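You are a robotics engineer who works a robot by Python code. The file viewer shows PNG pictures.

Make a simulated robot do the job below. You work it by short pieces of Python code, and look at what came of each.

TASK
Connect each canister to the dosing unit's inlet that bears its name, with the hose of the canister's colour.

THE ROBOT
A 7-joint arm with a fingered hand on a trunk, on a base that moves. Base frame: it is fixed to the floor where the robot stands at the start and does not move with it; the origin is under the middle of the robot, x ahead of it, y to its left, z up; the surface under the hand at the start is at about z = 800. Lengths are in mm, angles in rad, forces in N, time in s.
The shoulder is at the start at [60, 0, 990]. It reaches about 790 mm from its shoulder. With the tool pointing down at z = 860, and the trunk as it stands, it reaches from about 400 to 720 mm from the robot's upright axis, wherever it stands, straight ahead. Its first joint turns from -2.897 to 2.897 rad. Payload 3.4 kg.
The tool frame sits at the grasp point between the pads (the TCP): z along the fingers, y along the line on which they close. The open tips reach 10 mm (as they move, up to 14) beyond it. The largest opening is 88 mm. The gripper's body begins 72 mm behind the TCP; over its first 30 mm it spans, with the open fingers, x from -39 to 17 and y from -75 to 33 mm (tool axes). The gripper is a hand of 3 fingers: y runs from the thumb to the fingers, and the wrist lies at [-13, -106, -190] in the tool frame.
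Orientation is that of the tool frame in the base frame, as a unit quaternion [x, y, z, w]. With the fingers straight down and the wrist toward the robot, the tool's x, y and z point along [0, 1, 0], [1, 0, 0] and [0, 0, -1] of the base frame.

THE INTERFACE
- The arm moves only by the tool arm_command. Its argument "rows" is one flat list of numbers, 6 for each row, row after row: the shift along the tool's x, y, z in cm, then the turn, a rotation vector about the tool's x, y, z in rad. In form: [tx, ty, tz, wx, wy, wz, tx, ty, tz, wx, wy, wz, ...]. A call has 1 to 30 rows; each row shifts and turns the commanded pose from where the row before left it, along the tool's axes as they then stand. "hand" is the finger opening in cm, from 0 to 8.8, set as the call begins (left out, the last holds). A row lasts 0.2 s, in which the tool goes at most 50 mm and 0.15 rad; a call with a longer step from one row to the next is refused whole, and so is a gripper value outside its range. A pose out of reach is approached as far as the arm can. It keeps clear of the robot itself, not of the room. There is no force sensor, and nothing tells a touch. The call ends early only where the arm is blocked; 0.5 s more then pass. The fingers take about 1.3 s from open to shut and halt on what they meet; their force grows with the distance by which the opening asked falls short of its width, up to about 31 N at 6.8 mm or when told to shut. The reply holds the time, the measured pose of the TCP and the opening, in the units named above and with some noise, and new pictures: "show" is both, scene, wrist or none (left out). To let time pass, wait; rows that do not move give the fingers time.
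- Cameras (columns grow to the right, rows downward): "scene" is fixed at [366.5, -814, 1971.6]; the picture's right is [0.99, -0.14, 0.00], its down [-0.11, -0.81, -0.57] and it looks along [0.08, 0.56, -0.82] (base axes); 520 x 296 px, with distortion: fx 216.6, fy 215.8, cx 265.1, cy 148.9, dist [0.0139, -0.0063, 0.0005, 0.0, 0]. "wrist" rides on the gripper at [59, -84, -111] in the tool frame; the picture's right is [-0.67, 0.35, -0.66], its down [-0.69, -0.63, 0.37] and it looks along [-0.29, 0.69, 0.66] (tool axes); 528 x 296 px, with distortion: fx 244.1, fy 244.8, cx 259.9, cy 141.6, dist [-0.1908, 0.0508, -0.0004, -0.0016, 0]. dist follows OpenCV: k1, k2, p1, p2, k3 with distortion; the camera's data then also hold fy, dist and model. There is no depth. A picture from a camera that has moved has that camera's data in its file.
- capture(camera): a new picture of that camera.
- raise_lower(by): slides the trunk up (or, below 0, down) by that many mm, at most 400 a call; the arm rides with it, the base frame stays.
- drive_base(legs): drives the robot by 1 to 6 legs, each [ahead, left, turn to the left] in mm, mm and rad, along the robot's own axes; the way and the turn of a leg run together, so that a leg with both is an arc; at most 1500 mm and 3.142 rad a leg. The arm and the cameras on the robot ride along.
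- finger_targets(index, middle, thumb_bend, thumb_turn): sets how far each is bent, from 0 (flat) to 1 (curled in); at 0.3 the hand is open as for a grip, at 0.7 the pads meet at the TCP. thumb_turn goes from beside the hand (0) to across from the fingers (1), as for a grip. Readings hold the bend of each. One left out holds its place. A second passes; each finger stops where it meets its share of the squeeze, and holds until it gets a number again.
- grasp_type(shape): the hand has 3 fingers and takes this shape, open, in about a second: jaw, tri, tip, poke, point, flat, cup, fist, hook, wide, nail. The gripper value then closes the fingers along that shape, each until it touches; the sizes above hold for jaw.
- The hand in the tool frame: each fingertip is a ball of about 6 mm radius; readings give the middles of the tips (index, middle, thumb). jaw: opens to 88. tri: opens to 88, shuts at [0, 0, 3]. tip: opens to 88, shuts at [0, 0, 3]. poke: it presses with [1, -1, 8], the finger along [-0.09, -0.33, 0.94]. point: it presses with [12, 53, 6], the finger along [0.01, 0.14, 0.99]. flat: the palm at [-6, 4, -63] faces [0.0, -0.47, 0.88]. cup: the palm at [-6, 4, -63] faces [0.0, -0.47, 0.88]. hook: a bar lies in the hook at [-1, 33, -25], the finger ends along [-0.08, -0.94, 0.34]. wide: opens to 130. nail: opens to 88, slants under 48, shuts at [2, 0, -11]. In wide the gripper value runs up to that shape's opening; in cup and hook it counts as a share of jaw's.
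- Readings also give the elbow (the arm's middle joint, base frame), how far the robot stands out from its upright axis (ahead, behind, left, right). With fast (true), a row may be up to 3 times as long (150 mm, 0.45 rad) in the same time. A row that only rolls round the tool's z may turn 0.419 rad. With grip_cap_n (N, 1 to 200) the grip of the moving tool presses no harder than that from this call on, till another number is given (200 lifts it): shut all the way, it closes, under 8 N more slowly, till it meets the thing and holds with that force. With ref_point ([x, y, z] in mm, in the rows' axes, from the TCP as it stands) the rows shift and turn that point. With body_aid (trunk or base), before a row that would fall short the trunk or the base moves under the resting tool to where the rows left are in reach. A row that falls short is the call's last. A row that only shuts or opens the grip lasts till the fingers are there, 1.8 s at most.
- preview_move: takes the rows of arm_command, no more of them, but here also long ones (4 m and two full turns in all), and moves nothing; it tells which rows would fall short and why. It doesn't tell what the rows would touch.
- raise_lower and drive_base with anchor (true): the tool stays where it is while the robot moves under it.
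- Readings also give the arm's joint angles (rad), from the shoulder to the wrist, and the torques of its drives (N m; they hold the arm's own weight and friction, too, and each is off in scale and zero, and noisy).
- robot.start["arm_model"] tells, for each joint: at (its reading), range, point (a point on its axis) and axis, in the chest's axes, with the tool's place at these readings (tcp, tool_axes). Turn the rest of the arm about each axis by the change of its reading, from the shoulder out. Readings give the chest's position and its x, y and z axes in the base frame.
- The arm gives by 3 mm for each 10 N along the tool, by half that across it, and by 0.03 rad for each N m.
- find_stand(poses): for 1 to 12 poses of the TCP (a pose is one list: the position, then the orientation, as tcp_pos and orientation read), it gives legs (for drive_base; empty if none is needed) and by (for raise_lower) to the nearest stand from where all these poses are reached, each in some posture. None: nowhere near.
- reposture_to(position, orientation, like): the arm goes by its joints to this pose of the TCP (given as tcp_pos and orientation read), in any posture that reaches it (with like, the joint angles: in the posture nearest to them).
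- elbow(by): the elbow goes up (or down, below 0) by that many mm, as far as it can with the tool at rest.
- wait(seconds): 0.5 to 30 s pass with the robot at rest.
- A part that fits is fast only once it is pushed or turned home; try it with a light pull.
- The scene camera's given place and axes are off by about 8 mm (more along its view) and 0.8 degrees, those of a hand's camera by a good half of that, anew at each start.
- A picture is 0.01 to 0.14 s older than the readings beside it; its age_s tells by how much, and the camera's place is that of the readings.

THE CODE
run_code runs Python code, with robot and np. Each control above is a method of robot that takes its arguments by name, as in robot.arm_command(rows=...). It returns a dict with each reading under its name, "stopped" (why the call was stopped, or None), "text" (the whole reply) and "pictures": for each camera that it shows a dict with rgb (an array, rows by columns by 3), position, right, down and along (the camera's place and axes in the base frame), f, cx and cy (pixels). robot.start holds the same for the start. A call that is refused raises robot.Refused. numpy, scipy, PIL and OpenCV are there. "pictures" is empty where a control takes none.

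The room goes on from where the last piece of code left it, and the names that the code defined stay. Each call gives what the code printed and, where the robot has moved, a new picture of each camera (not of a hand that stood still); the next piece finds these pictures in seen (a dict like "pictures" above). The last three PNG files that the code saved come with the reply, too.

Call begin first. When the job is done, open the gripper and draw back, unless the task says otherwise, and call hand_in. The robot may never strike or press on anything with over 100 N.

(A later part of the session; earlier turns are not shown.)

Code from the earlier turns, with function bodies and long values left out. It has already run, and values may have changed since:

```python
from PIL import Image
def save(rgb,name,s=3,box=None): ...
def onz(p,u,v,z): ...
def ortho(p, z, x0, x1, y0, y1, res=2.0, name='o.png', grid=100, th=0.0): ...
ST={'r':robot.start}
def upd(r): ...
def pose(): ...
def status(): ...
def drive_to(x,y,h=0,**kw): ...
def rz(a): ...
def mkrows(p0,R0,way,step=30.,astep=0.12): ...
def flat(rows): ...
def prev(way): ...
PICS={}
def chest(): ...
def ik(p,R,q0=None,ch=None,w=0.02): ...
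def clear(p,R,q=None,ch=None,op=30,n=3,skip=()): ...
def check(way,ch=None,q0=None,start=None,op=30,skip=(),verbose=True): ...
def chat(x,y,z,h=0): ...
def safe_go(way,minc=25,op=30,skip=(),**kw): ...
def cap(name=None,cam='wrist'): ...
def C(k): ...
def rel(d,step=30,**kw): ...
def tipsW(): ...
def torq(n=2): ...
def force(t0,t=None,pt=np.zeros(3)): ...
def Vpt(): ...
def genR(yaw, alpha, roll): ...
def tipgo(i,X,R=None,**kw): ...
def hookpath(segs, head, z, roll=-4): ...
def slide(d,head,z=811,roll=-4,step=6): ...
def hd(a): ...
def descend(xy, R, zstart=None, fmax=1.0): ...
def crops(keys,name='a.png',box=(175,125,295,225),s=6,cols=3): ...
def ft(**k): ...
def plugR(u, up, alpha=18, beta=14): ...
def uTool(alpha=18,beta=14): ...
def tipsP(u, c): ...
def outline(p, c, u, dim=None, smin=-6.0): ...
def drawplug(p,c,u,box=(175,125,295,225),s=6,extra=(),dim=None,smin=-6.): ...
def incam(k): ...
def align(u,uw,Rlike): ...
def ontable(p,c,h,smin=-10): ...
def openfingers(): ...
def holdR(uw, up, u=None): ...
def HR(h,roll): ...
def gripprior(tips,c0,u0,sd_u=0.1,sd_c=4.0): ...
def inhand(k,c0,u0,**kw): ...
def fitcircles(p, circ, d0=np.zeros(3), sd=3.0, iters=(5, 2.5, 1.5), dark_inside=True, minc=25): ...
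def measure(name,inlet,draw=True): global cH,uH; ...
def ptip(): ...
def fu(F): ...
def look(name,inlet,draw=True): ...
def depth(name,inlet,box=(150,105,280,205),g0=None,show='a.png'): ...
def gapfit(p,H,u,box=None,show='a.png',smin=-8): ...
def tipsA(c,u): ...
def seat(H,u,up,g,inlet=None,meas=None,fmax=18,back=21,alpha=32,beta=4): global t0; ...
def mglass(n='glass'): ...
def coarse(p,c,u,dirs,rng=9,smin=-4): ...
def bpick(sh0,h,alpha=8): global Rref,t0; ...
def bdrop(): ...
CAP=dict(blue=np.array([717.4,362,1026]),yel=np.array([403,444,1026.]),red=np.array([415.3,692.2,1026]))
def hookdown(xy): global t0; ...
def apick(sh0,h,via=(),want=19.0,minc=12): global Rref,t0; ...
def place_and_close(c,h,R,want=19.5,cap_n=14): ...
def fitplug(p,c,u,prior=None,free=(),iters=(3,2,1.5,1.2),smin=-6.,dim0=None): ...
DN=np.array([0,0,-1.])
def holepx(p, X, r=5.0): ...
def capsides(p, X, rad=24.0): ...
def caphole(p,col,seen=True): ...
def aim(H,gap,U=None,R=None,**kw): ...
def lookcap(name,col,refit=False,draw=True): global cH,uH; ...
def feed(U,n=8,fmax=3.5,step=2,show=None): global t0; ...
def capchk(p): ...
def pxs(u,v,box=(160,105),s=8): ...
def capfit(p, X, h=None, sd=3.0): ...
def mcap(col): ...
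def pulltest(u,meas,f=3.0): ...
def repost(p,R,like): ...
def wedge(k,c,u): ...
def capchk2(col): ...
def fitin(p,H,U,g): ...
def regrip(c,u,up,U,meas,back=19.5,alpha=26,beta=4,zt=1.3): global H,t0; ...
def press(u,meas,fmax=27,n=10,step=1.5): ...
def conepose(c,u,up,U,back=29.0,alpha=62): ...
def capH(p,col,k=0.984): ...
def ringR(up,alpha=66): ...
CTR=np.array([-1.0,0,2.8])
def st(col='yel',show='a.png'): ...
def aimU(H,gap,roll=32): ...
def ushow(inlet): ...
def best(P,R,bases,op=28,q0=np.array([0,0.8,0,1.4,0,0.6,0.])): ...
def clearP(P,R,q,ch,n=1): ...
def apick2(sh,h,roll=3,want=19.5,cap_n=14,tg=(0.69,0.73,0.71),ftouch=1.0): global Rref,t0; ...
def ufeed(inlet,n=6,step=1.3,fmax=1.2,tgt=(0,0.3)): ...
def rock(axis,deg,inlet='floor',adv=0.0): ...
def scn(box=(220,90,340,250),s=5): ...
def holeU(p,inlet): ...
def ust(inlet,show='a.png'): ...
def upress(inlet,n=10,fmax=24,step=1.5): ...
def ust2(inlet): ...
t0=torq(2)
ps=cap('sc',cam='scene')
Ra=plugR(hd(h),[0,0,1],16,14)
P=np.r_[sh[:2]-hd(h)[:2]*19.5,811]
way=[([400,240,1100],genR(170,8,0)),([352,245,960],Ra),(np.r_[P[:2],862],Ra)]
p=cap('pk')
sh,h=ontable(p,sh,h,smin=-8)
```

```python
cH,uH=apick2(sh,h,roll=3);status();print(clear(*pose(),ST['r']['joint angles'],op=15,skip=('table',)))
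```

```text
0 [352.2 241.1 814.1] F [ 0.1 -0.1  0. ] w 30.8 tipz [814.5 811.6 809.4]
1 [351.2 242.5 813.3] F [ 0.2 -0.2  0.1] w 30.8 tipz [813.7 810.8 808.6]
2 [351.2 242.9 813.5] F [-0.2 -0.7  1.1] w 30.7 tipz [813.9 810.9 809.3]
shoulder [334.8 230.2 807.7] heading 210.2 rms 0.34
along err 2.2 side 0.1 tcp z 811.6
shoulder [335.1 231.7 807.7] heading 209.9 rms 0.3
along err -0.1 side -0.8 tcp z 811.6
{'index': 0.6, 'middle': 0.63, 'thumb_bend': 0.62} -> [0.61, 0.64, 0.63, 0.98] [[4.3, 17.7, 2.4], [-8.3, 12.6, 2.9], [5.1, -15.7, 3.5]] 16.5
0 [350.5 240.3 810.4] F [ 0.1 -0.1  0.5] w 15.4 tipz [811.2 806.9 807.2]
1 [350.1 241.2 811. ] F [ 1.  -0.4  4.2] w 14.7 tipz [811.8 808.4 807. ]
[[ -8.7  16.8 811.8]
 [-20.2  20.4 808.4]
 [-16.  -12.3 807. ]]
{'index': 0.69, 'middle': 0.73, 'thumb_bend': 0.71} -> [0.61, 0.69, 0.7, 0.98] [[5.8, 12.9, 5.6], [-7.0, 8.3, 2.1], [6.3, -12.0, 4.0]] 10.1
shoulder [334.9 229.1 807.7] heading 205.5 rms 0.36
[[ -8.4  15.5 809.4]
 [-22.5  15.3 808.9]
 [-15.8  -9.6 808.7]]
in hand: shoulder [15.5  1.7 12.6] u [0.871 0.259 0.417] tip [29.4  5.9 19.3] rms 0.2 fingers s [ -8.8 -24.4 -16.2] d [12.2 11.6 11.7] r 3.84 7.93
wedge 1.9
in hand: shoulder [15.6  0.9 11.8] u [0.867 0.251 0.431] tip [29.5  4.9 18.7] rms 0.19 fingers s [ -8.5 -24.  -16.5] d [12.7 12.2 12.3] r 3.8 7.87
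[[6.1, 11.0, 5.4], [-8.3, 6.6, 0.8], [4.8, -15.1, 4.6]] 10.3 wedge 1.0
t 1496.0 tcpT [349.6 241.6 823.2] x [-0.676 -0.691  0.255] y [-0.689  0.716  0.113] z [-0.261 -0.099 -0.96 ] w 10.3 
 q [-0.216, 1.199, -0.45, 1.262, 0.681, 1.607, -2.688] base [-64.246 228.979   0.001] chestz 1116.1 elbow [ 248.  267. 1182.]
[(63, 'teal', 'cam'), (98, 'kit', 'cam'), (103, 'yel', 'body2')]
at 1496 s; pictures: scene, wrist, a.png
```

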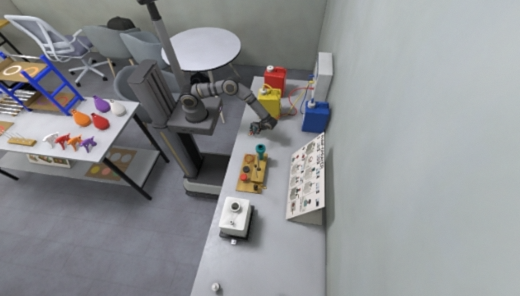

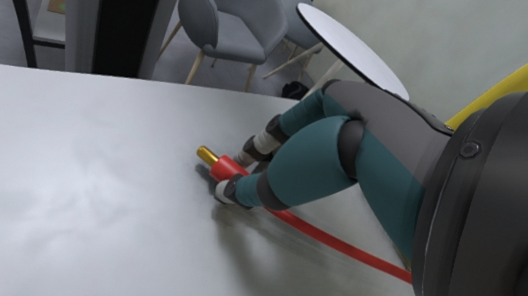

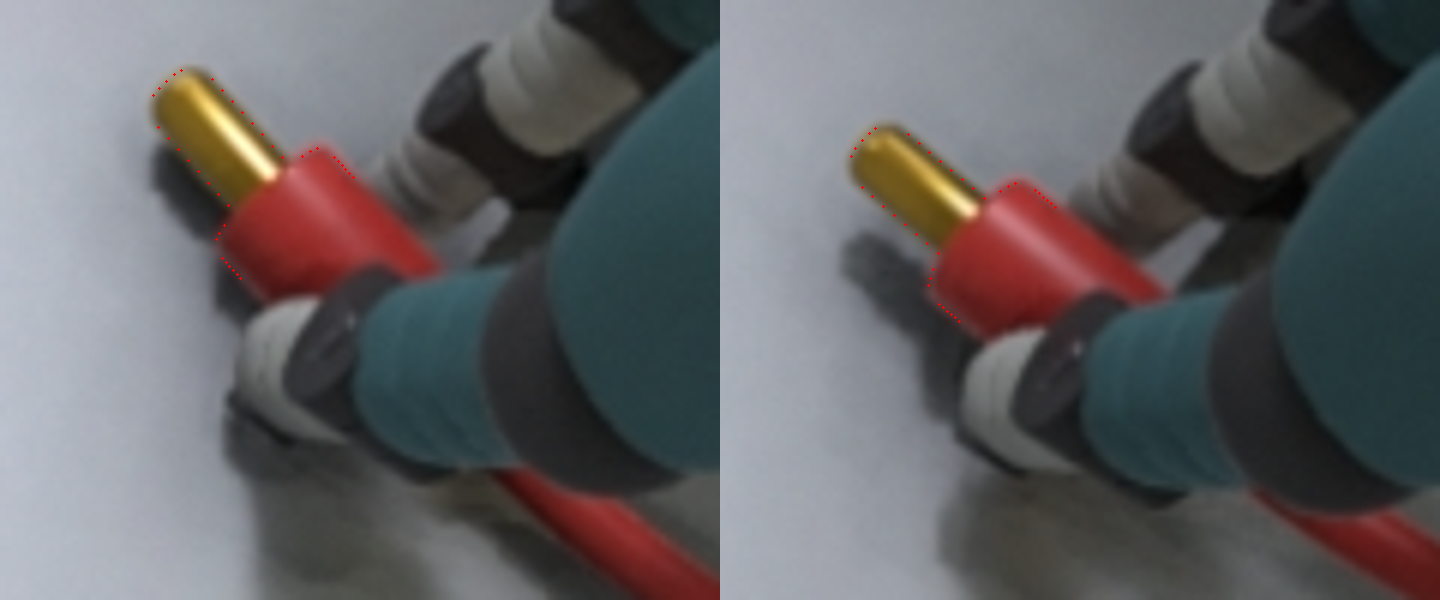

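```python
def PR(h,pitch):
    a=np.radians(pitch);z=np.array([0,0,1.]);return holdR(hd(h)*np.cos(a)-z*np.sin(a),z*np.cos(a)+hd(h)*np.sin(a))
wayC=[([380,250,900],PR(208,0)),([470,270,1020],PR(205,20)),([560,320,1140],PR(200,50)),([580,430,1260],PR(190,65))]
res=check(wayC,op=15,skip=('table',));prev(wayC)
RC=PR(175,90);Hc=CAP['red'];pc=Hc+[0,0,28]-RC@ptip();print(pc)
for b in ((-60,400),(-60,450),(-40,400),(-60,500)):
    ch=chat(b[0],b[1],1112);print(b);check([([540,670,1300],PR(180,70)),([440,692,1200],RC),(pc,RC),(pc-[0,0,38],RC)],ch=ch,q0=res[-1][2],start=(np.array([584,430+b[1]-229,1260.]),PR(190,65)),op=15)
```

```text
-> [380. 250. 900.] ikerr 0.0 q [-0.22  1.21 -0.49  0.97  0.64  1.92 -2.44] worst (76, 'teal', 'cam')
  -> [ 470.  270. 1020.] ikerr 2.4 q [ 0.17  1.2   0.55  0.45  0.    2.   -2.09] worst (85, 'yel', 'body2')
  -> [ 560.  320. 1140.] ikerr 15.3 q [ 0.09  1.08  0.42  0.24  0.29  1.75 -2.16] worst (97, 'yel', 'fi')
  -> [ 580.  430. 1260.] ikerr 22.8 q [-0.11  0.9   0.41  0.24  0.24  1.44 -1.92] worst (108, 'yelarch', 'fi')
would fall short: row 3, 4 (row 3: joint 6 at its end (1 is at the shoulder); short by 141.0 mm and 0.471 rad; no clear posture reaches the last pose from here; it does with the base 100.0 mm ahead and 0.0 to the left; it does with the tool turned by [0.052, -0.506, 0.087] rad about the base axes; with body_aid the robot looks for a place from which the rows are in reach)
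fingertips at the last pose, as now bent (base frame): [[676.0, 256.0, 1250.0], [684.0, 255.0, 1262.0], [679.0, 231.0, 1255.0]]
[ 412.167  696.411 1088.951]
(-60, 400)
  -> [ 540.  670. 1300.] ikerr 17.1 q [-0.33  0.8   0.31  0.24  0.11  1.35 -1.63] worst (188, 'yelarch', 'upper')
  -> [ 440.  692. 1200.] ikerr 0.0 q [-0.29  0.02  0.36  1.83 -0.04  0.24 -1.47] worst (146, 'redtop', 'fi')
  -> [ 412.  696. 1089.] ikerr 0.0 q [ 0.07  0.14  0.81  2.12 -2.37  0.19  0.83] worst (37, 'redtop', 'fi')
  -> [ 412.  696. 1051.] ikerr 0.0 q [ 0.1   0.27  0.86  2.16 -2.52  0.33  0.91] worst (3, 'redtop', 'fi')
(-60, 450)
  -> [ 540.  670. 1300.] ikerr 10.7 q [-0.25  0.86  0.31  0.09  0.15  1.49 -1.69] worst (195, 'yelarch', 'upper')
  -> [ 440.  692. 1200.] ikerr 131.1 q [-0.5   0.98  2.56  0.04 -2.44  1.63 -1.53] worst (146, 'redtop', 'fi')
  -> [ 412.  696. 1089.] ikerr 181.0 q [-0.57  1.17  2.56  0.04 -2.52  1.61 -1.45] worst (37, 'redtop', 'fi')
  -> [ 412.  696. 1051.] ikerr 190.5 q [-0.58  1.25  2.56  0.04 -2.54  1.57 -1.44] worst (3, 'redtop', 'fi')
(-40, 400)
  -> [ 540.  670. 1300.] ikerr 6.2 q [-0.3   0.66  0.3   0.46  0.15  1.29 -1.62] worst (179, 'yelarch', 'upper')
  -> [ 440.  692. 1200.] ikerr 0.0 q [-0.25 -0.05  0.42  1.9  -0.06  0.23 -1.41] worst (146, 'redtop', 'fi')
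  -> [ 412.  696. 1089.] ikerr 0.0 q [-0.06  0.06  0.7   2.18 -2.42  0.18  0.95] worst (37, 'redtop', 'fi')
  -> [ 412.  696. 1051.] ikerr 0.0 q [-0.03  0.18  0.75  2.22 -2.58  0.32  1.05] worst (3, 'redtop', 'fi')
(-60, 500)
  -> [ 540.  670. 1300.] ikerr 8.0 q [-0.15  0.87  0.37  0.04  0.16  1.58 -1.75] worst (197, 'yelarch', 'upper')
  -> [ 440.  692. 1200.] ikerr 143.0 q [-0.35  0.96  2.56  0.04 -2.3   1.71 -1.65] worst (146, 'redtop', 'fi')
  -> [ 412.  696. 1089.] ikerr 195.9 q [-0.4   1.15  2.56  0.04 -2.34  1.7  -1.62] worst (37, 'redtop', 'fi')
  -> [ 412.  696. 1051.] ikerr 205.9 q [-0.4   1.24  2.56  0.04 -2.33  1.66 -1.64] worst (3, 'redtop', 'fi')
at 1496 s; pictures: scene, wrist
```

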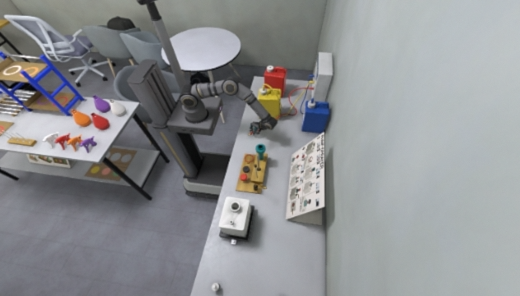

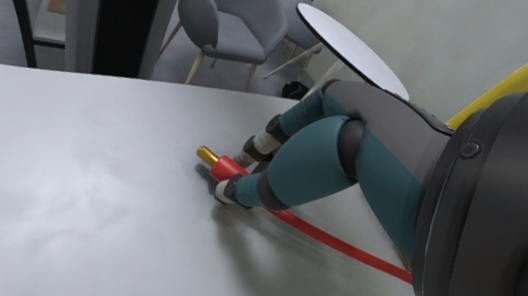

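```python
ims=[]
r=safe_go([([370,250,900],PR(206,5)),([405,265,1010],PR(198,30))],op=15,minc=20,skip=('table',),step=16,astep=0.07);status()
if r is not None:
    r=drive_to(85,240);status();ims.append(scn((220,30,340,170),6))
    r=safe_go([([575,330,1170],PR(190,58))],op=15,minc=20,step=16,astep=0.07);status();ims.append(scn((220,30,340,170),6))
    cap('g4');a=inhand('g4',cH,uH);print(wedge('g4',*a),ST['r']['fingertips'])
    Image.fromarray(np.hstack(ims)).save('a.png')
```

```text
t 1499.1 tcpT [ 406.7  265.2 1007.9] x [-0.823 -0.562 -0.076] y [-0.563  0.826 -0.02 ] z [ 0.074  0.026 -0.997] w 10.4 
 q [-0.267, 0.653, -0.527, 1.438, 0.763, 1.621, -2.592] base [-64.246 228.979   0.001] chestz 1111.0 elbow [ 176.  259. 1299.]
t 1501.0 tcpT [ 561.   277.8 1007.8] x [-0.821 -0.566 -0.076] y [-0.566  0.824 -0.02 ] z [ 0.074  0.026 -0.997] w 10.4 
 q [-0.265, 0.653, -0.527, 1.436, 0.761, 1.623, -2.592] base [ 92.303 237.649   0.006] chestz 1111.1 elbow [ 332.  272. 1298.]
t 1503.9 tcpT [ 575.1  328.5 1171.4] x [-0.748 -0.414 -0.519] y [-0.396  0.905 -0.152] z [ 0.533  0.092 -0.841] w 10.4 
 q [-0.401, 0.12, -0.499, 1.614, 0.77, 1.333, -2.45] base [ 92.207 237.621   0.006] chestz 1110.6 elbow [ 216.  253. 1365.]
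in hand: shoulder [16.3  0.7 10.2] u [0.896 0.235 0.376] tip [30.6  4.5 16.2] rms 0.13 fingers s [ -8.5 -24.2 -16.3] d [12.7 12.  12.3] r 3.71 7.57
-0.4 [[6.1, 11.0, 5.4], [-8.3, 6.6, 0.8], [4.1, -15.1, 5.7]]
at 1504 s; pictures: scene, wrist, a.png
```

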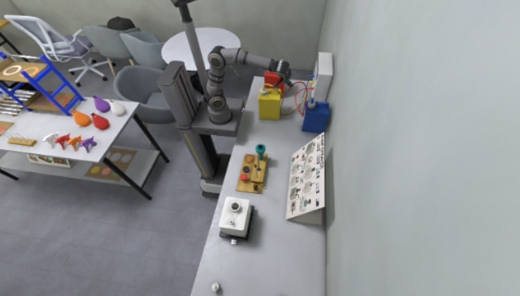

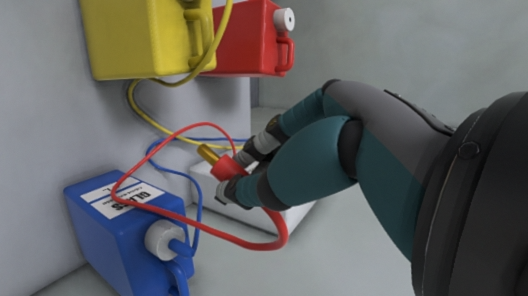

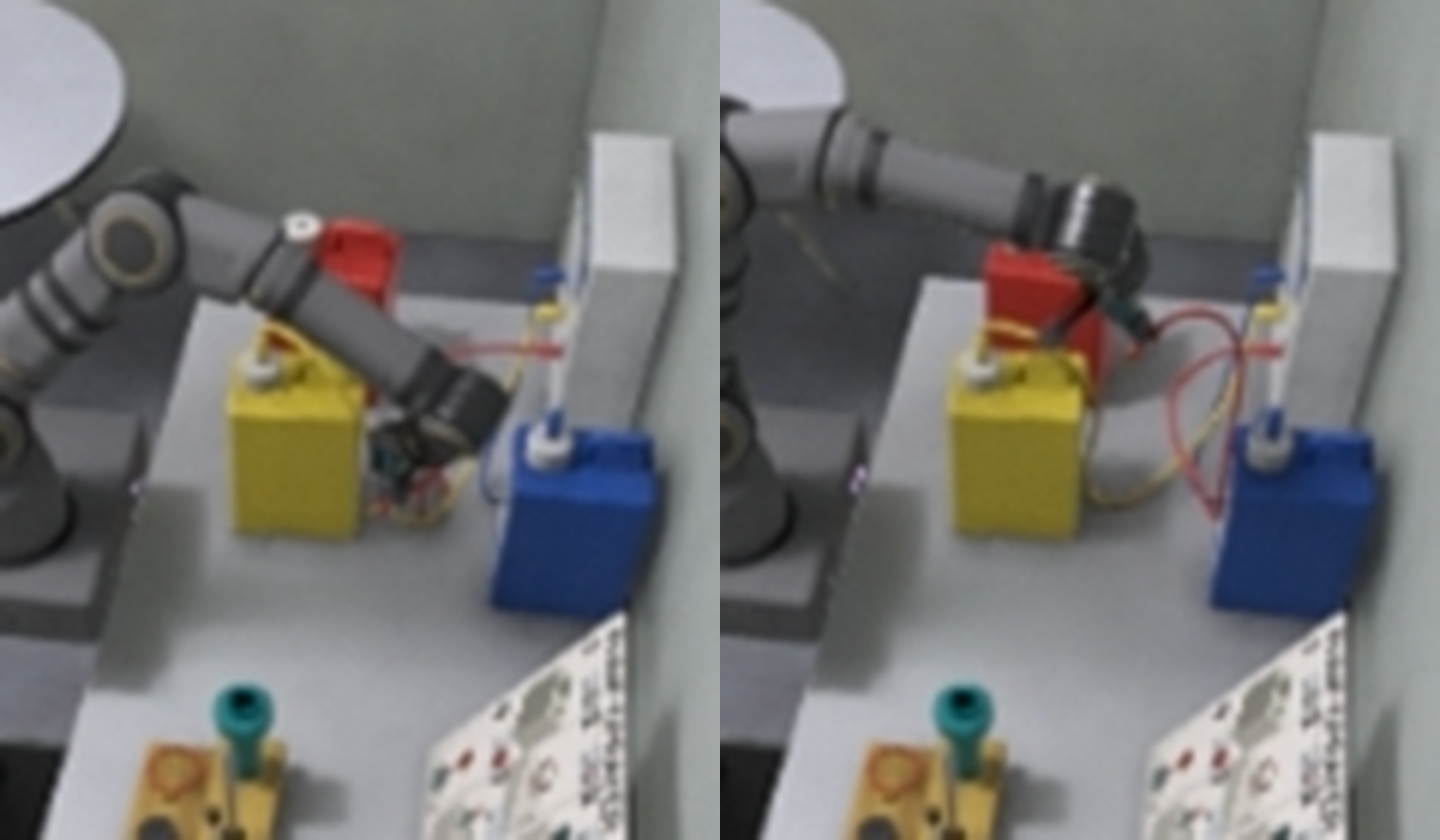

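```python
cH,uH=a;ims=[]
r=safe_go([([550,380,1230],PR(188,65))],op=15,minc=20,step=16,astep=0.07)
r=drive_to(70,430);status();ims.append(scn((220,10,340,150),6))
r=safe_go([([540,680,1230],PR(180,75))],op=15,minc=20,step=16,astep=0.07);status();ims.append(scn((220,10,340,150),6))
p0,R0=pose();q=ST['r']['joint angles'];cp,cR=chest()
print([clear(p0+[dx,0,0],R0,q,(cp+[dx,0,0],cR),op=15,n=1)[0] for dx in range(0,-140,-30)])
r=drive_to(-45,430);status();ims.append(scn((220,10,340,150),6))
Image.fromarray(np.hstack(ims)).save('a.png')
RC=PR(175,90);pc=Hc+[0,0,28]-RC@ptip();res=check([([430,695,1170],RC),(pc,RC),(pc-[0,0,38],RC)],op=15);prev([([430,695,1170],RC),(pc,RC),(pc-[0,0,38],RC)])
```

```text
t 1507.9 tcpT [ 529.3  575.  1229.4] x [-0.67  -0.345 -0.657] y [-0.315  0.934 -0.168] z [ 0.672  0.094 -0.735] w 10.8 
 q [-0.504, -0.134, -0.377, 1.737, 0.668, 1.098, -2.269] base [ 73.698 432.45   -0.003] chestz 1110.3 elbow [ 134.  420. 1373.]
t 1511.0 tcpT [ 541.6  681.  1230.8] x [-0.583 -0.251 -0.773] y [-0.155  0.968 -0.197] z [ 0.798  0.005 -0.603] w 10.8 
 q [-0.597, -0.113, -0.112, 1.785, 0.454, 0.625, -1.908] base [ 73.726 432.355  -0.003] chestz 1110.3 elbow [ 135.  435. 1371.]
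[(183, 'redtop', 'fi'), (183, 'redtop', 'fi'), (183, 'redtop', 'fi'), (183, 'redtop', 'fi'), (183, 'redtop', 'fi')]
t 1512.5 tcpT [ 418.2  679.  1231.5] x [-0.58  -0.255 -0.774] y [-0.157  0.967 -0.201] z [ 0.799  0.005 -0.601] w 10.8 
 q [-0.597, -0.113, -0.112, 1.785, 0.454, 0.625, -1.909] base [-50.338 433.377   0.002] chestz 1110.6 elbow [  16.  431. 1373.]
  -> [ 430.  695. 1170.] ikerr 0.0 q [-0.51 -0.1   0.1   2.09  0.34  0.04 -1.86] worst (116, 'redtop', 'fi')
  -> [ 413.  696. 1089.] ikerr 0.0 q [-0.64  0.    0.01  2.27  0.12 -0.25 -1.63] worst (36, 'redtop', 'fi')
  -> [ 413.  696. 1051.] ikerr 0.0 q [-0.63  0.1   0.02  2.31  0.08 -0.38 -1.59] worst (2, 'redtop', 'fi')
every row is in reach
fingertips at the last pose, as now bent (base frame): [[597.0, 559.0, 1040.0], [599.0, 558.0, 1055.0], [591.0, 536.0, 1048.0]]
at 1513 s; pictures: scene, wrist
```

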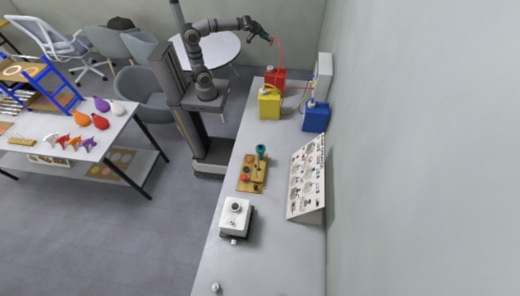

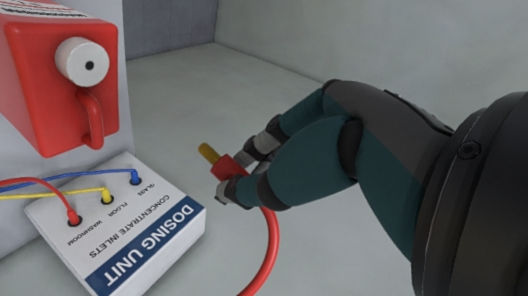

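```python
r=safe_go([([425,693,1170],RC),(pc+[0,0,25],RC)],op=15,minc=20,step=14,astep=0.07);cap('rc0');pA_=C('rc0');HA=capfit(pA_,CAP['red'],sd=8)[0]
r=safe_go([(pc,RC)],op=15,minc=20,step=10);status()
p,H,e,uw=lookcap('rc1','red',refit=True);LAST='rc1';print('capH',capH(p,'red').round(1),'caphole',H.round(1),'earlier',HA.round(1),'wedge',wedge('rc1',cH,uH))
Image.fromarray(scn((220,30,340,150),7)).save('b.png')
```

```text
t 1516.1 tcpT [ 412.8  696.2 1088.4] x [-0.387 -0.22  -0.895] y [-0.012  0.972 -0.233] z [ 0.922 -0.079 -0.379] w 10.8 
 q [-0.848, 0.007, -0.201, 2.271, 0.084, -0.248, -1.593] base [-50.213 433.309   0.002] chestz 1110.6 elbow [  35.  455. 1366.]
in hand: shoulder [15.9  1.6 11.1] u [0.883 0.258 0.391] tip [30.   5.8 17.4] rms 0.07 fingers s [ -8.5 -24.1 -17.2] d [12.  11.6 11.8] r 3.74 7.64
hole shift [-0.3  0.3 -0.2] r 4.5 off 0.1 rad 23.15 | tip-hole [ 1.5  0.1 25.7] tilt [1.  1.4]
capH [ 413.7  691.5 1027. ] caphole [ 415.6  692.9 1025.8] earlier [ 415.4  692.7 1026. ] wedge 0.8
at 1516 s; pictures: scene, wrist, a.png, b.png
```

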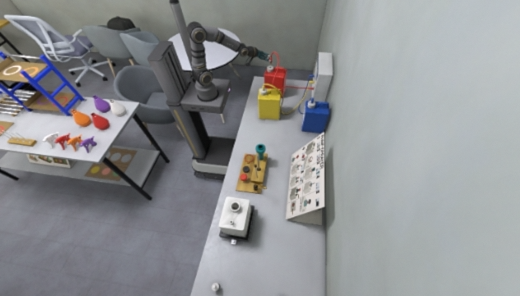

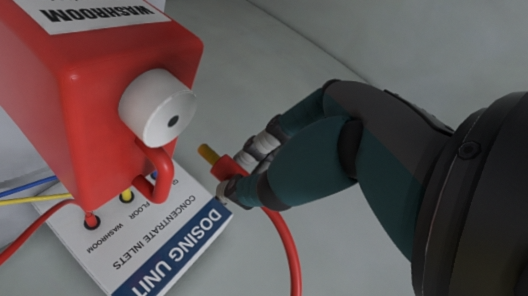

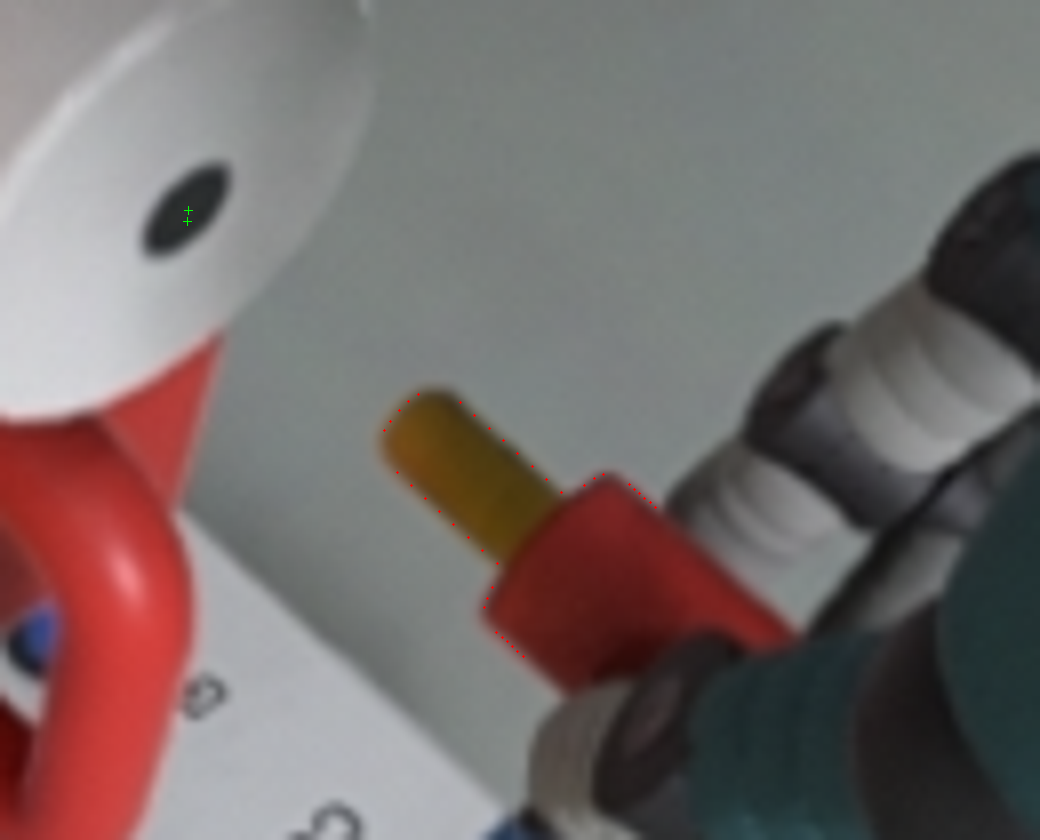

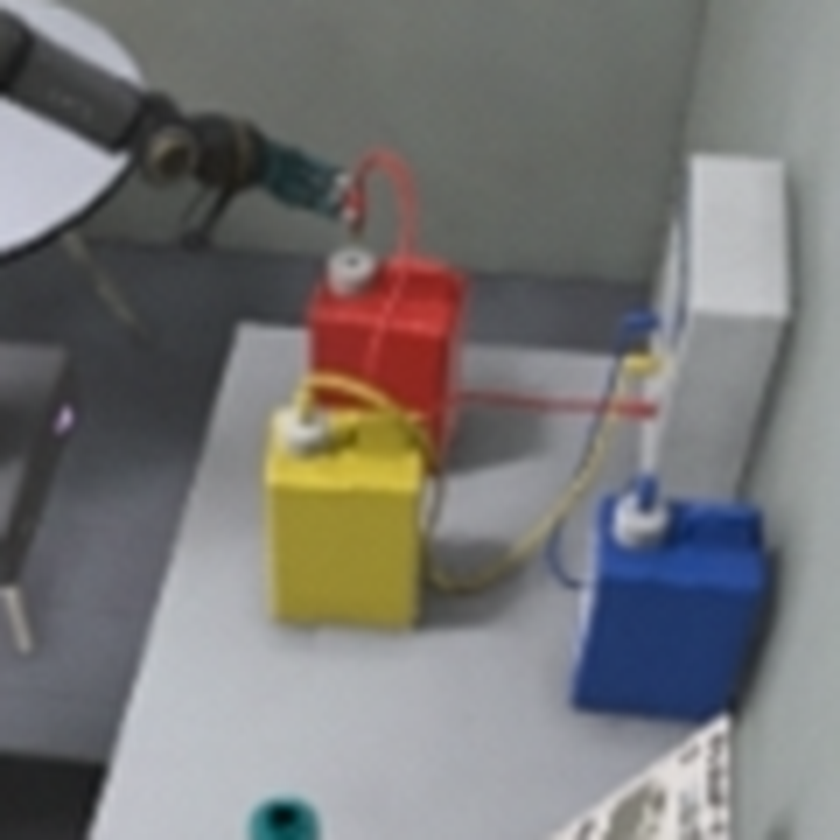

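```python
KC=0.988
def aimC(H,gap):
    p0,R0=PICS[LAST]['tcp'];R1=align(uH,DN,R0)
    return upd(robot.arm_command(rows=flat(mkrows(p0,R0,[(H+[0,0,gap]-R1@ptip(),R1)],6,0.05))))
def cst(col='red',show='a.png',F_=True):
    global LAST
    p=cap('cs');LAST='cs';Hh=capH(p,col,KC);p0,R0=p['tcp'];F=force(t0,torq(1),pt=ptip()) if F_ else np.zeros(3);e=p0+R0@ptip()-Hh
    print('F',F.round(1),'w',ST['r']['width'],'tip-hole',e.round(1),'H',Hh.round(1),np.array(ST['r']['fingertips']).round(0).tolist(),end=' ');_,_,g=gapfit(p,Hh,DN,smin=-3,show=show);return F,g,e,Hh
aimC(capH(p,'red',KC),12);p,H,e,uw=lookcap('rc2','red',refit=True,draw=False);LAST='rc2'
aimC(capH(p,'red',KC),3);F,g,e,H=cst(F_=False)
if np.linalg.norm(e[:2])>0.6: aimC(H,2.5);F,g,e,H=cst(F_=False)
t0=torq(2)
for i in range(9):
    rel(DN*1.5+np.clip(np.r_[-e[:2]*0.5,0],-.7,.7)*(1 if e[2]>-2 else 0)+np.clip(np.r_[F[:2],0]*0.6,-.7,.7)*(0 if e[2]>-2 else 1));F,g,e,H=cst()
    if F[2]>2.0: break
```

```text
in hand: shoulder [15.9  1.6 11. ] u [0.885 0.254 0.389] tip [30.1  5.7 17.3] rms 0.07 fingers s [ -8.5 -24.1 -17.2] d [12.  11.5 11.8] r 3.77 7.61
hole shift [-0.5  0.5 -0.2] r 4.5 off 0.1 rad 23.25 | tip-hole [-0.8 -2.6 14. ] tilt [ 0.  -0.2]
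F [0. 0. 0.] w 10.8 tip-hole [-0.8 -0.4  2.6] H [ 412.9  691.5 1026. ] [[6.0, 11.0, 5.0], [-8.0, 7.0, 1.0], [4.0, -14.0, 4.0]] gap shoulder to face 7.2 score 1.7
F [0. 0. 0.] w 10.8 tip-hole [-0.  -0.1  2.4] H [ 414.1  691.1 1026.8] [[6.0, 11.0, 5.0], [-8.0, 7.0, 1.0], [4.0, -14.0, 4.0]] gap shoulder to face 7.8 score 1.4
F [-0.3  0.1  0.2] w 10.8 tip-hole [-0.   0.   0.9] H [ 413.9  691.7 1027.4] [[6.0, 11.0, 5.0], [-8.0, 7.0, 1.0], [4.0, -14.0, 4.0]] gap shoulder to face 15.8 score 9.3
F [-0.3 -0.   0.3] w 10.8 tip-hole [-0.3 -0.  -0.4] H [ 415.1  691.1 1028.1] [[6.0, 11.0, 5.0], [-8.0, 7.0, 1.0], [4.0, -14.0, 4.0]] gap shoulder to face 15.8 score 36.1
F [ 0.1  0.2 -0. ] w 10.8 tip-hole [-0.5  0.  -1.9] H [ 413.8  692.4 1027.1] [[6.0, 11.0, 5.0], [-8.0, 7.0, 1.0], [4.0, -14.0, 4.0]] gap shoulder to face 14.2 score 35.0
F [-0.2  0.2  0.5] w 10.8 tip-hole [-0.1 -0.  -3.1] H [ 414.   691.2 1027.4] [[6.0, 11.0, 5.0], [-8.0, 7.0, 1.0], [4.0, -14.0, 4.0]] gap shoulder to face 13.2 score 32.8
F [0.4 0.4 1.9] w 10.9 tip-hole [-0.5  0.7 -5. ] H [ 414.3  692.7 1026.1] [[6.0, 11.0, 5.0], [-8.0, 7.0, 1.0], [3.0, -15.0, 5.0]] gap shoulder to face 12.0 score 32.9
F [0.3 0.6 2.7] w 10.9 tip-hole [-0.5  0.9 -5.9] H [ 415.4  692.  1027. ] [[6.0, 11.0, 5.0], [-8.0, 7.0, 1.0], [3.0, -15.0, 5.0]] gap shoulder to face 11.6 score 30.2
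at 1526 s; pictures: scene, wrist, a.png
```

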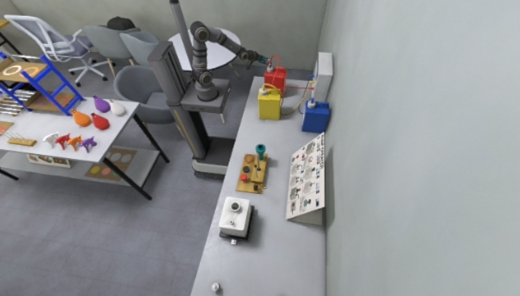

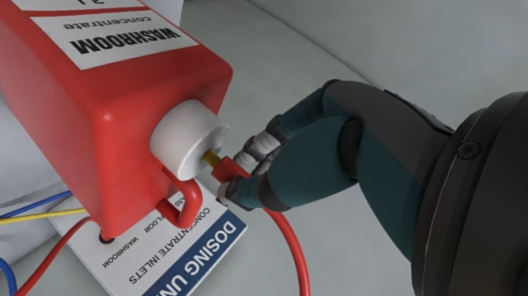

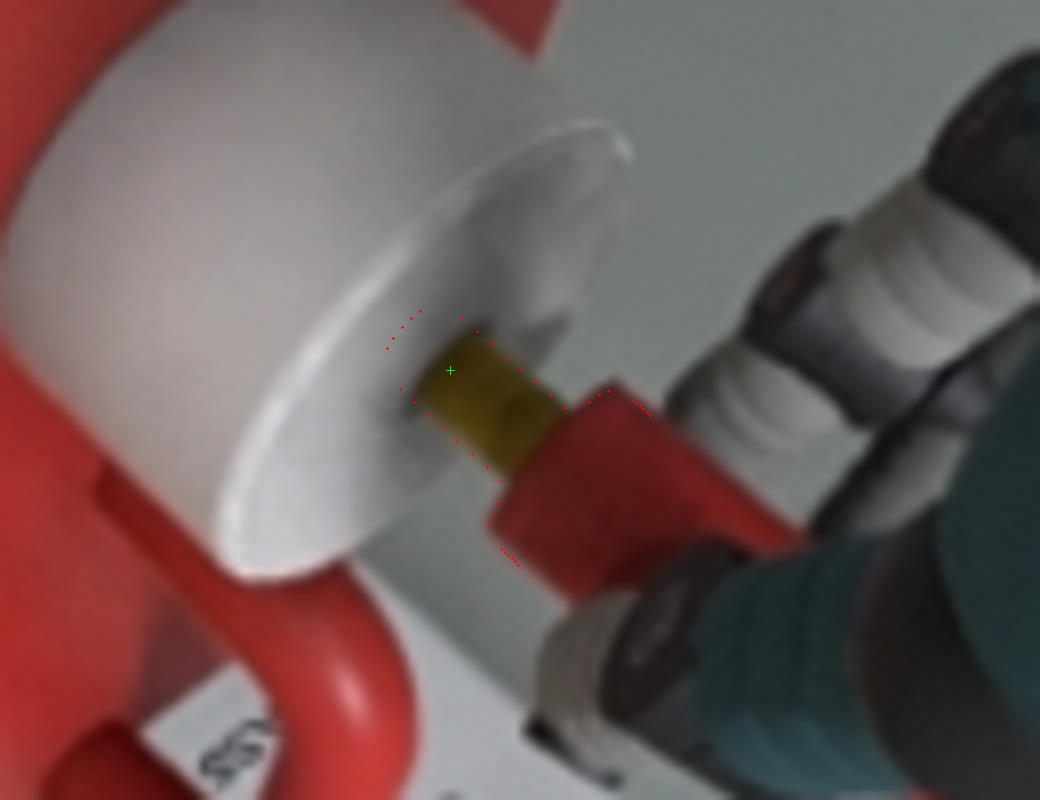

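```python
for i in range(8):
    g0=g;rel(DN*1.3+np.clip(np.r_[F[:2],0]*0.7,-.8,.8));F,g,e,H=cst()
    if (F[2]>4.5 and g>g0-0.5) or F[2]>7.5 or g<6.0 or np.linalg.norm(F[:2])>2.5: break
print(tipsW())
```

```text
F [0.3 0.9 3.7] w 10.8 tip-hole [-0.2  1.1 -7. ] H [ 414.5  692.  1026.5] [[6.0, 11.0, 5.0], [-8.0, 7.0, 1.0], [3.0, -15.0, 5.0]] gap shoulder to face 11.0 score 30.4
F [0.4 0.8 4.3] w 10.9 tip-hole [-0.1  1.2 -7.7] H [ 414.1  692.3 1027.3] [[6.0, 11.0, 5.0], [-8.0, 7.0, 1.0], [2.0, -14.0, 5.0]] gap shoulder to face 10.6 score 32.1
F [-1.4 -0.6  5.2] w 10.9 tip-hole [-0.3  1.7 -9.4] H [ 414.1  691.5 1027.3] [[6.0, 10.0, 5.0], [-8.0, 7.0, 1.0], [2.0, -14.0, 5.0]] gap shoulder to face 10.0 score 29.7
F [ 0.1 -0.3  4.3] w 10.9 tip-hole [ -0.7   2.  -10.5] H [ 413.5  691.8 1027.3] [[6.0, 10.0, 5.0], [-8.0, 7.0, 1.0], [2.0, -14.0, 5.0]] gap shoulder to face 9.0 score 29.0
F [0.1 0.  4.1] w 10.9 tip-hole [ -0.7   1.8 -11.2] H [ 414.   691.2 1026.7] [[6.0, 10.0, 5.0], [-8.0, 7.0, 1.0], [2.0, -14.0, 5.0]] gap shoulder to face 8.2 score 27.8
F [-0.1 -0.6  5.1] w 11.3 tip-hole [ -0.5   2.1 -12.4] H [ 413.2  692.  1025.7] [[6.0, 10.0, 5.0], [-8.0, 7.0, 1.0], [1.0, -16.0, 5.0]] gap shoulder to face 7.6 score 28.8
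F [-0.2 -0.5  5.4] w 11.6 tip-hole [ -0.5   1.7 -13.7] H [ 413.9  691.1 1026.2] [[6.0, 10.0, 5.0], [-8.0, 7.0, 1.0], [1.0, -16.0, 5.0]] gap shoulder to face 7.2 score 28.0
[[ 410.639  704.8   1038.495]
 [ 412.394  705.574 1053.51 ]
 [ 412.733  681.536 1049.148]]
at 1534 s; pictures: scene, wrist, a.png
```

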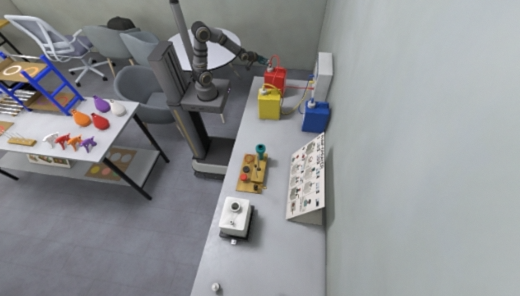

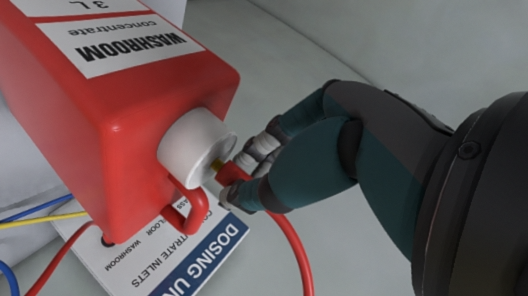

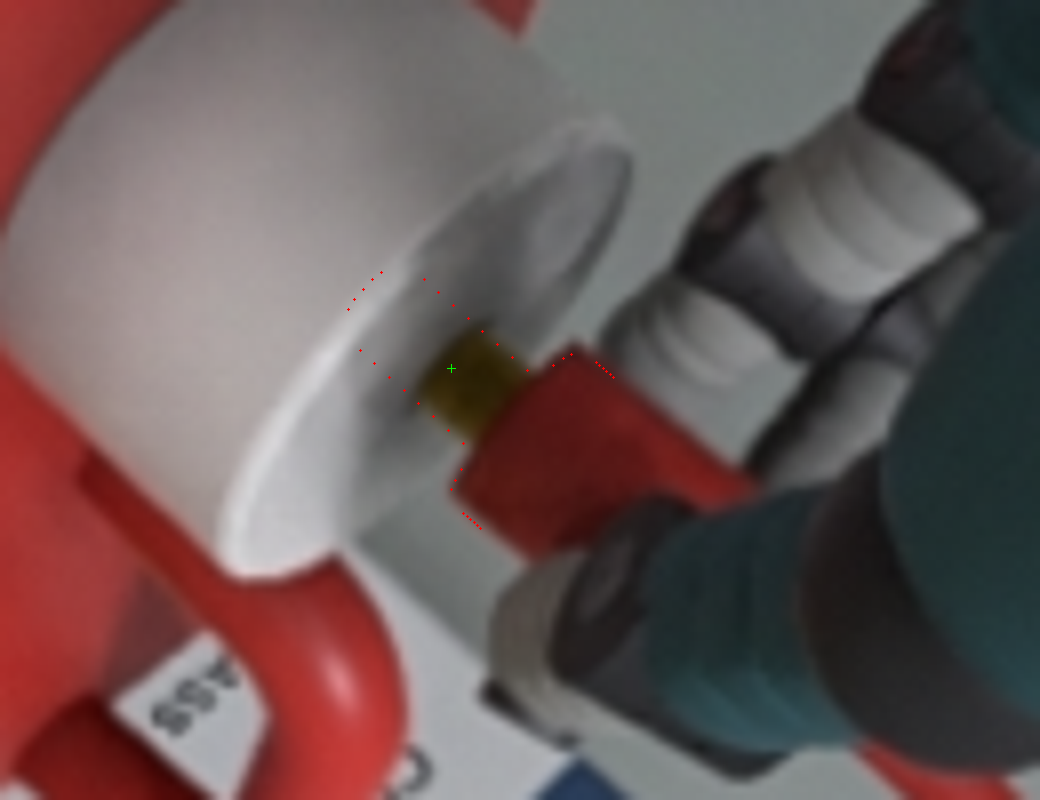

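```python
rel(DN*1.0);F,g,e,H=cst(show=None);rel([0,0,2.0])
upd(robot.arm_command(rows=[0]*18,hand=3.4,grip_cap_n=200))
p=cap('rk1');H1=capH(p,'red');p,H1,g=gapfit(p,H1,DN,smin=-24,show='a.png');c1,u1=fitin(p,H1,DN,g)
p0,R0=pose();Rr=ringR(hd(172))
wayV=[(p0+[-22,0,12],R0),(np.array([378,690,1075]),Rr),(np.array([388,718,1075]),rz(-60)@Rr)]
res=check(wayV,op=34);prev(wayV)
```

```text
F [-0.  -0.3  5.2] w 11.6 tip-hole [ -0.4   1.8 -13.9] H [ 413.8  691.  1026.3] [[6.0, 10.0, 5.0], [-8.0, 7.0, 1.0], [1.0, -16.0, 5.0]] gap shoulder to face 7.2 score 26.9
gap shoulder to face 7.0 score 37.6
plug [0.1 0.2 6.5] [-0.014 -0.015 -1.   ] 0.15
  -> [ 389.  697. 1059.] ikerr 0.0 q [-0.87  0.02 -0.16  2.36  0.27 -0.33 -1.74] worst (22, 'redtop', 'fi')
  -> [ 378.  690. 1075.] ikerr 0.0 q [-1.62  0.05 -1.13  2.04  0.77  0.49 -1.65] worst (26, 'redtop', 'fi')
  -> [ 388.  718. 1075.] ikerr 0.0 q [-1.93  0.91 -1.55  1.74  0.57  0.76 -0.12] worst (44, 'redtop', 'fi')
every row is in reach
fingertips at the last pose, as now bent (base frame): [[597.0, 585.0, 1071.0], [598.0, 572.0, 1076.0], [550.0, 576.0, 1073.0]]
at 1537 s; pictures: scene, wrist, a.png
```

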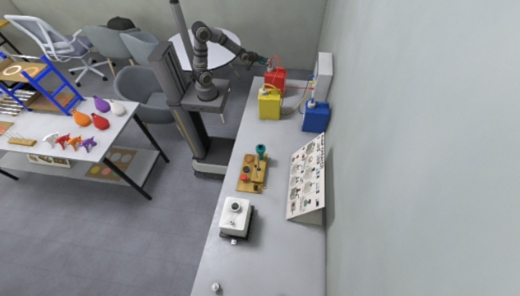

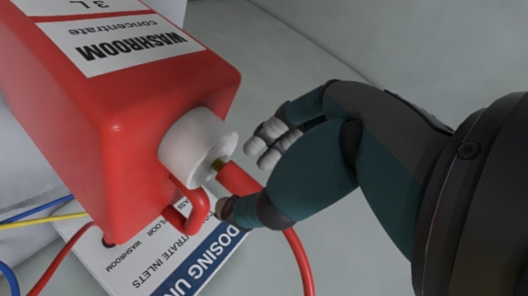

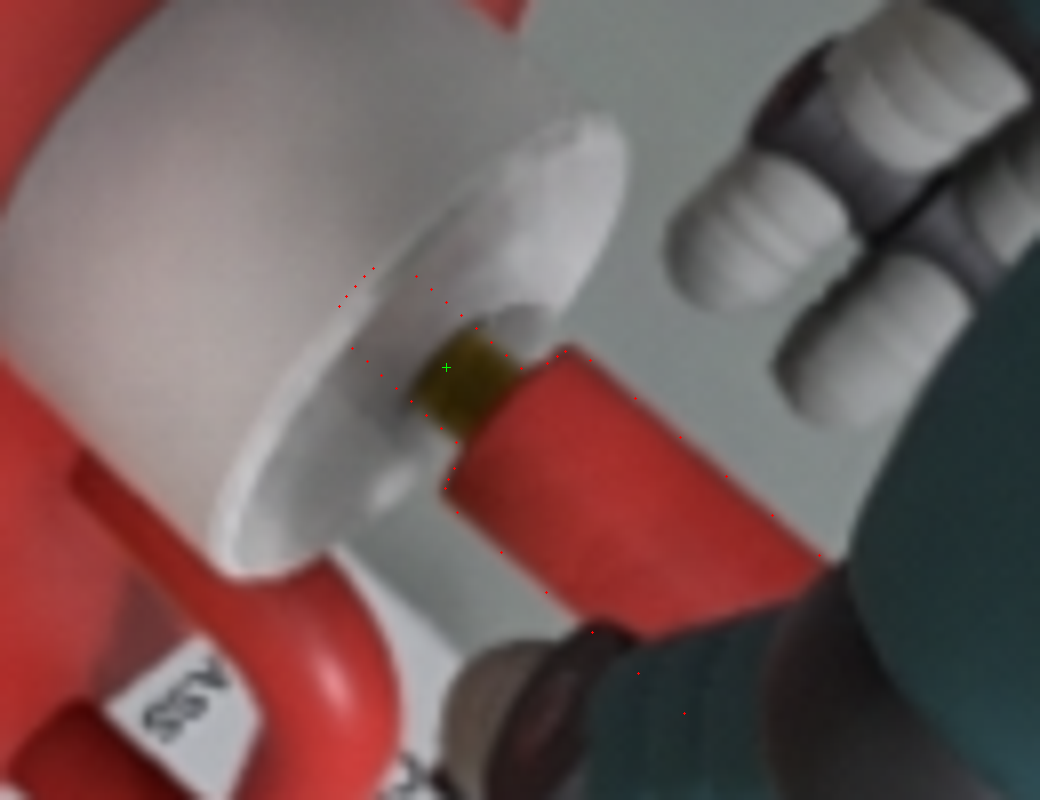

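```python
H=H1;p1=H+[0,0,g+33]-Rr@CTR
r=safe_go([(p0+[-15,0,12],R0),(p1+[-12,0,4],Rr),(p1,Rr)],op=34,minc=5,step=8,astep=0.07);status()
p=cap('rk2');H=capH(p,'red',0.986);p,H,g=gapfit(p,H,DN,smin=-24,show='b.png');e=p['tcp'][0]+p['tcp'][1]@CTR-H;print('ctr-H',e.round(1));fitin(p,H,DN,g)
rel([-e[0],-e[1],g+33-e[2]]);t0=torq(2)
def st(col='red',show='a.png'):
    p=cap('s');Hh=capH(p,col,0.986);p0,R0=p['tcp'];F=force(t0,torq(1))
    print('F',F.round(1),'w',ST['r']['width'],'ctr-H',(p0+R0@CTR-Hh).round(1),'tips y',np.array(ST['r']['fingertips'])[:,1],'H',Hh.round(1),end=' ');_,_,g=gapfit(p,Hh,DN,smin=-3,show=show);return F,g,p0+R0@CTR-Hh
upd(robot.arm_command(rows=[0]*18,hand=1.0,grip_cap_n=200));F,g,e=st()
```

```text
t 1542.6 tcpT [ 408.4  691.5 1070.7] x [-0.905  0.127 -0.406] y [ 0.139  0.99  -0.   ] z [ 0.402 -0.057 -0.914] w 33.8 
 q [0.742, 0.531, 1.456, 1.925, -0.539, 0.456, -0.675] base [-50.213 433.309   0.002] chestz 1110.8 elbow [ 132.  370. 1332.]
gap shoulder to face 7.8 score 34.3
ctr-H [-2.5 -2.9 41.8]
plug [0.2 0.4 7.1] [-0.025 -0.02  -1.   ] 0.24
F [-1.1 -0.3  2. ] w 8.5 ctr-H [-0.4 -0.4 41. ] tips y [ 8.4  6.4 -9.8] H [ 413.8  692.3 1026. ] gap shoulder to face 8.0 score 33.6
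at 1547 s; pictures: scene, wrist, b.png, a.png
```

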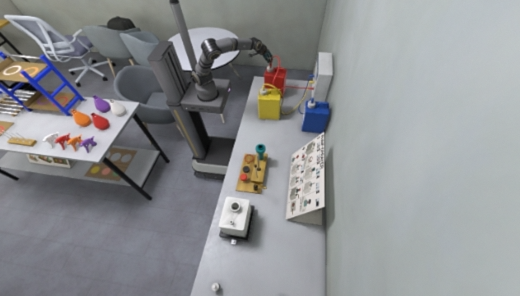

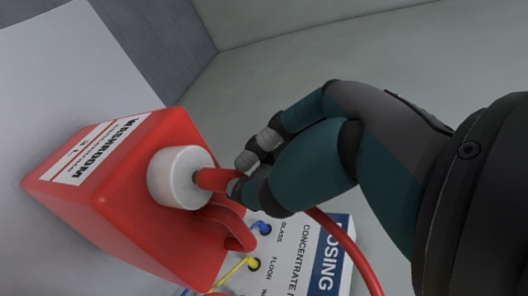

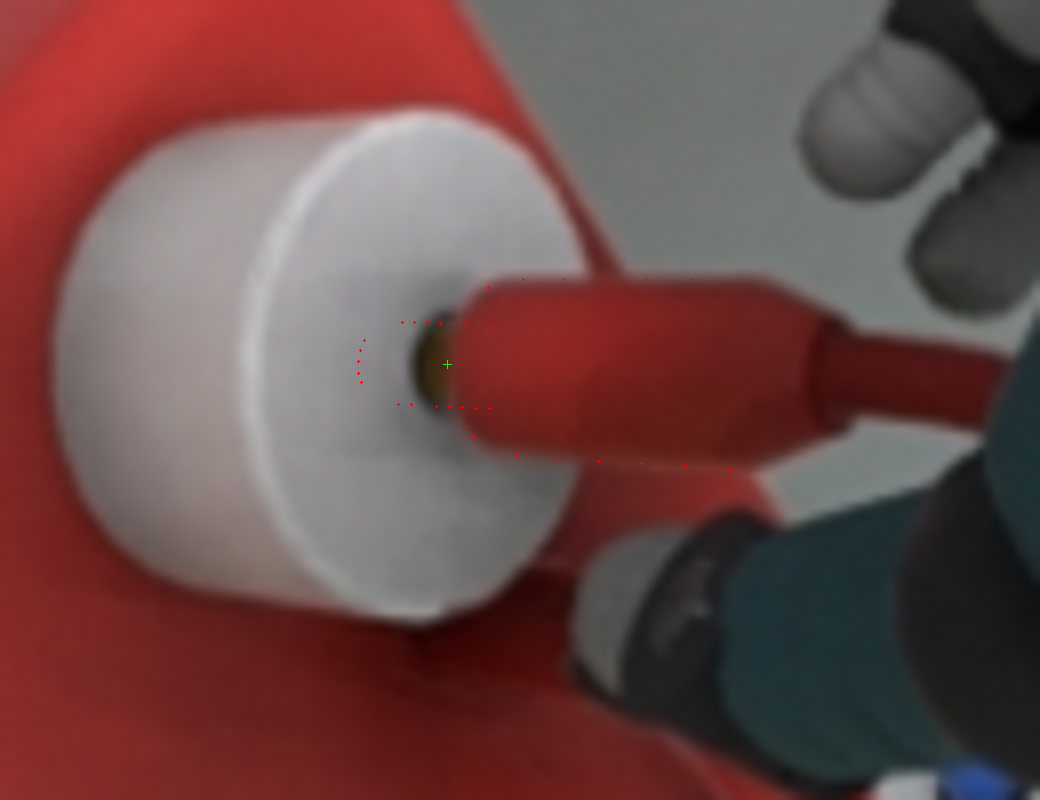

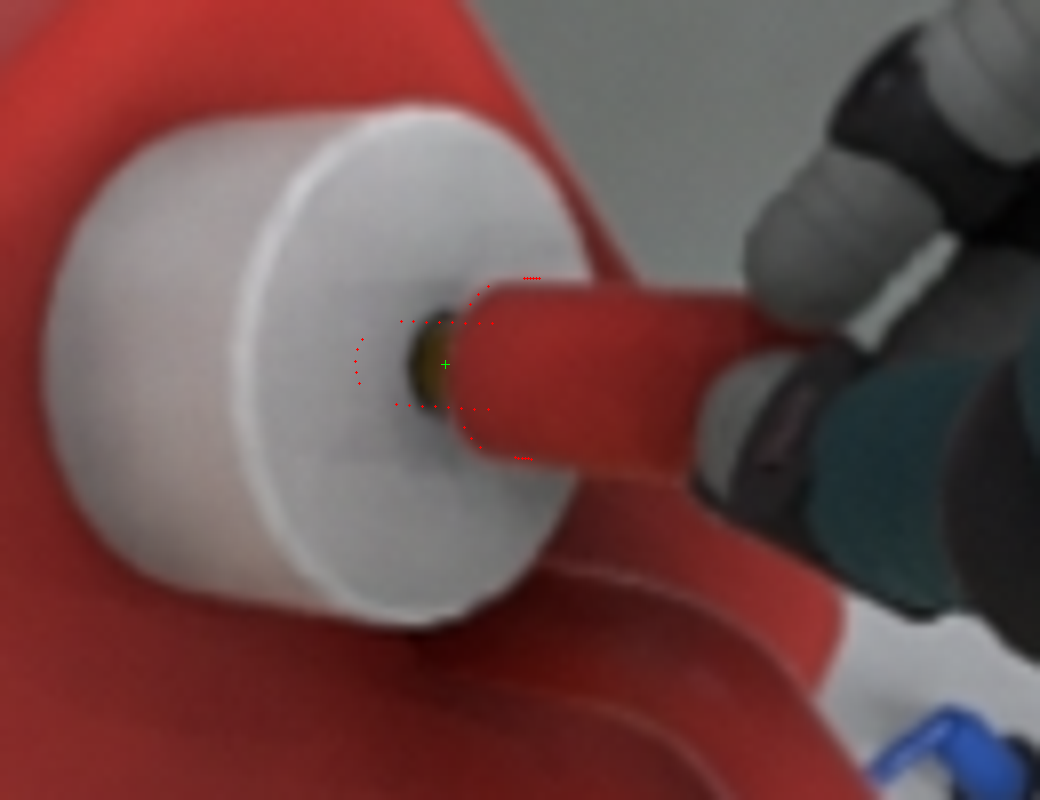

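```python
upd(robot.arm_command(rows=[0]*12,hand=2.4));rel([3.6,0.6,0]);t0=torq(2)
upd(robot.arm_command(rows=[0]*18,hand=1.0,grip_cap_n=200));F,g,e=st();print(ST['r']['fingertips'])
```

```text
F [-1.1 -0.2  1. ] w 10.0 ctr-H [ 3.  -0.3 40.1] tips y [ 10.1  10.4 -10. ] H [ 413.1  692.2 1026.8] gap shoulder to face 8.0 score 31.5
[[5.1, 10.1, 2.4], [-8.8, 10.4, 1.3], [0.5, -10.0, 2.7]]
at 1552 s; pictures: scene, wrist, a.png
```

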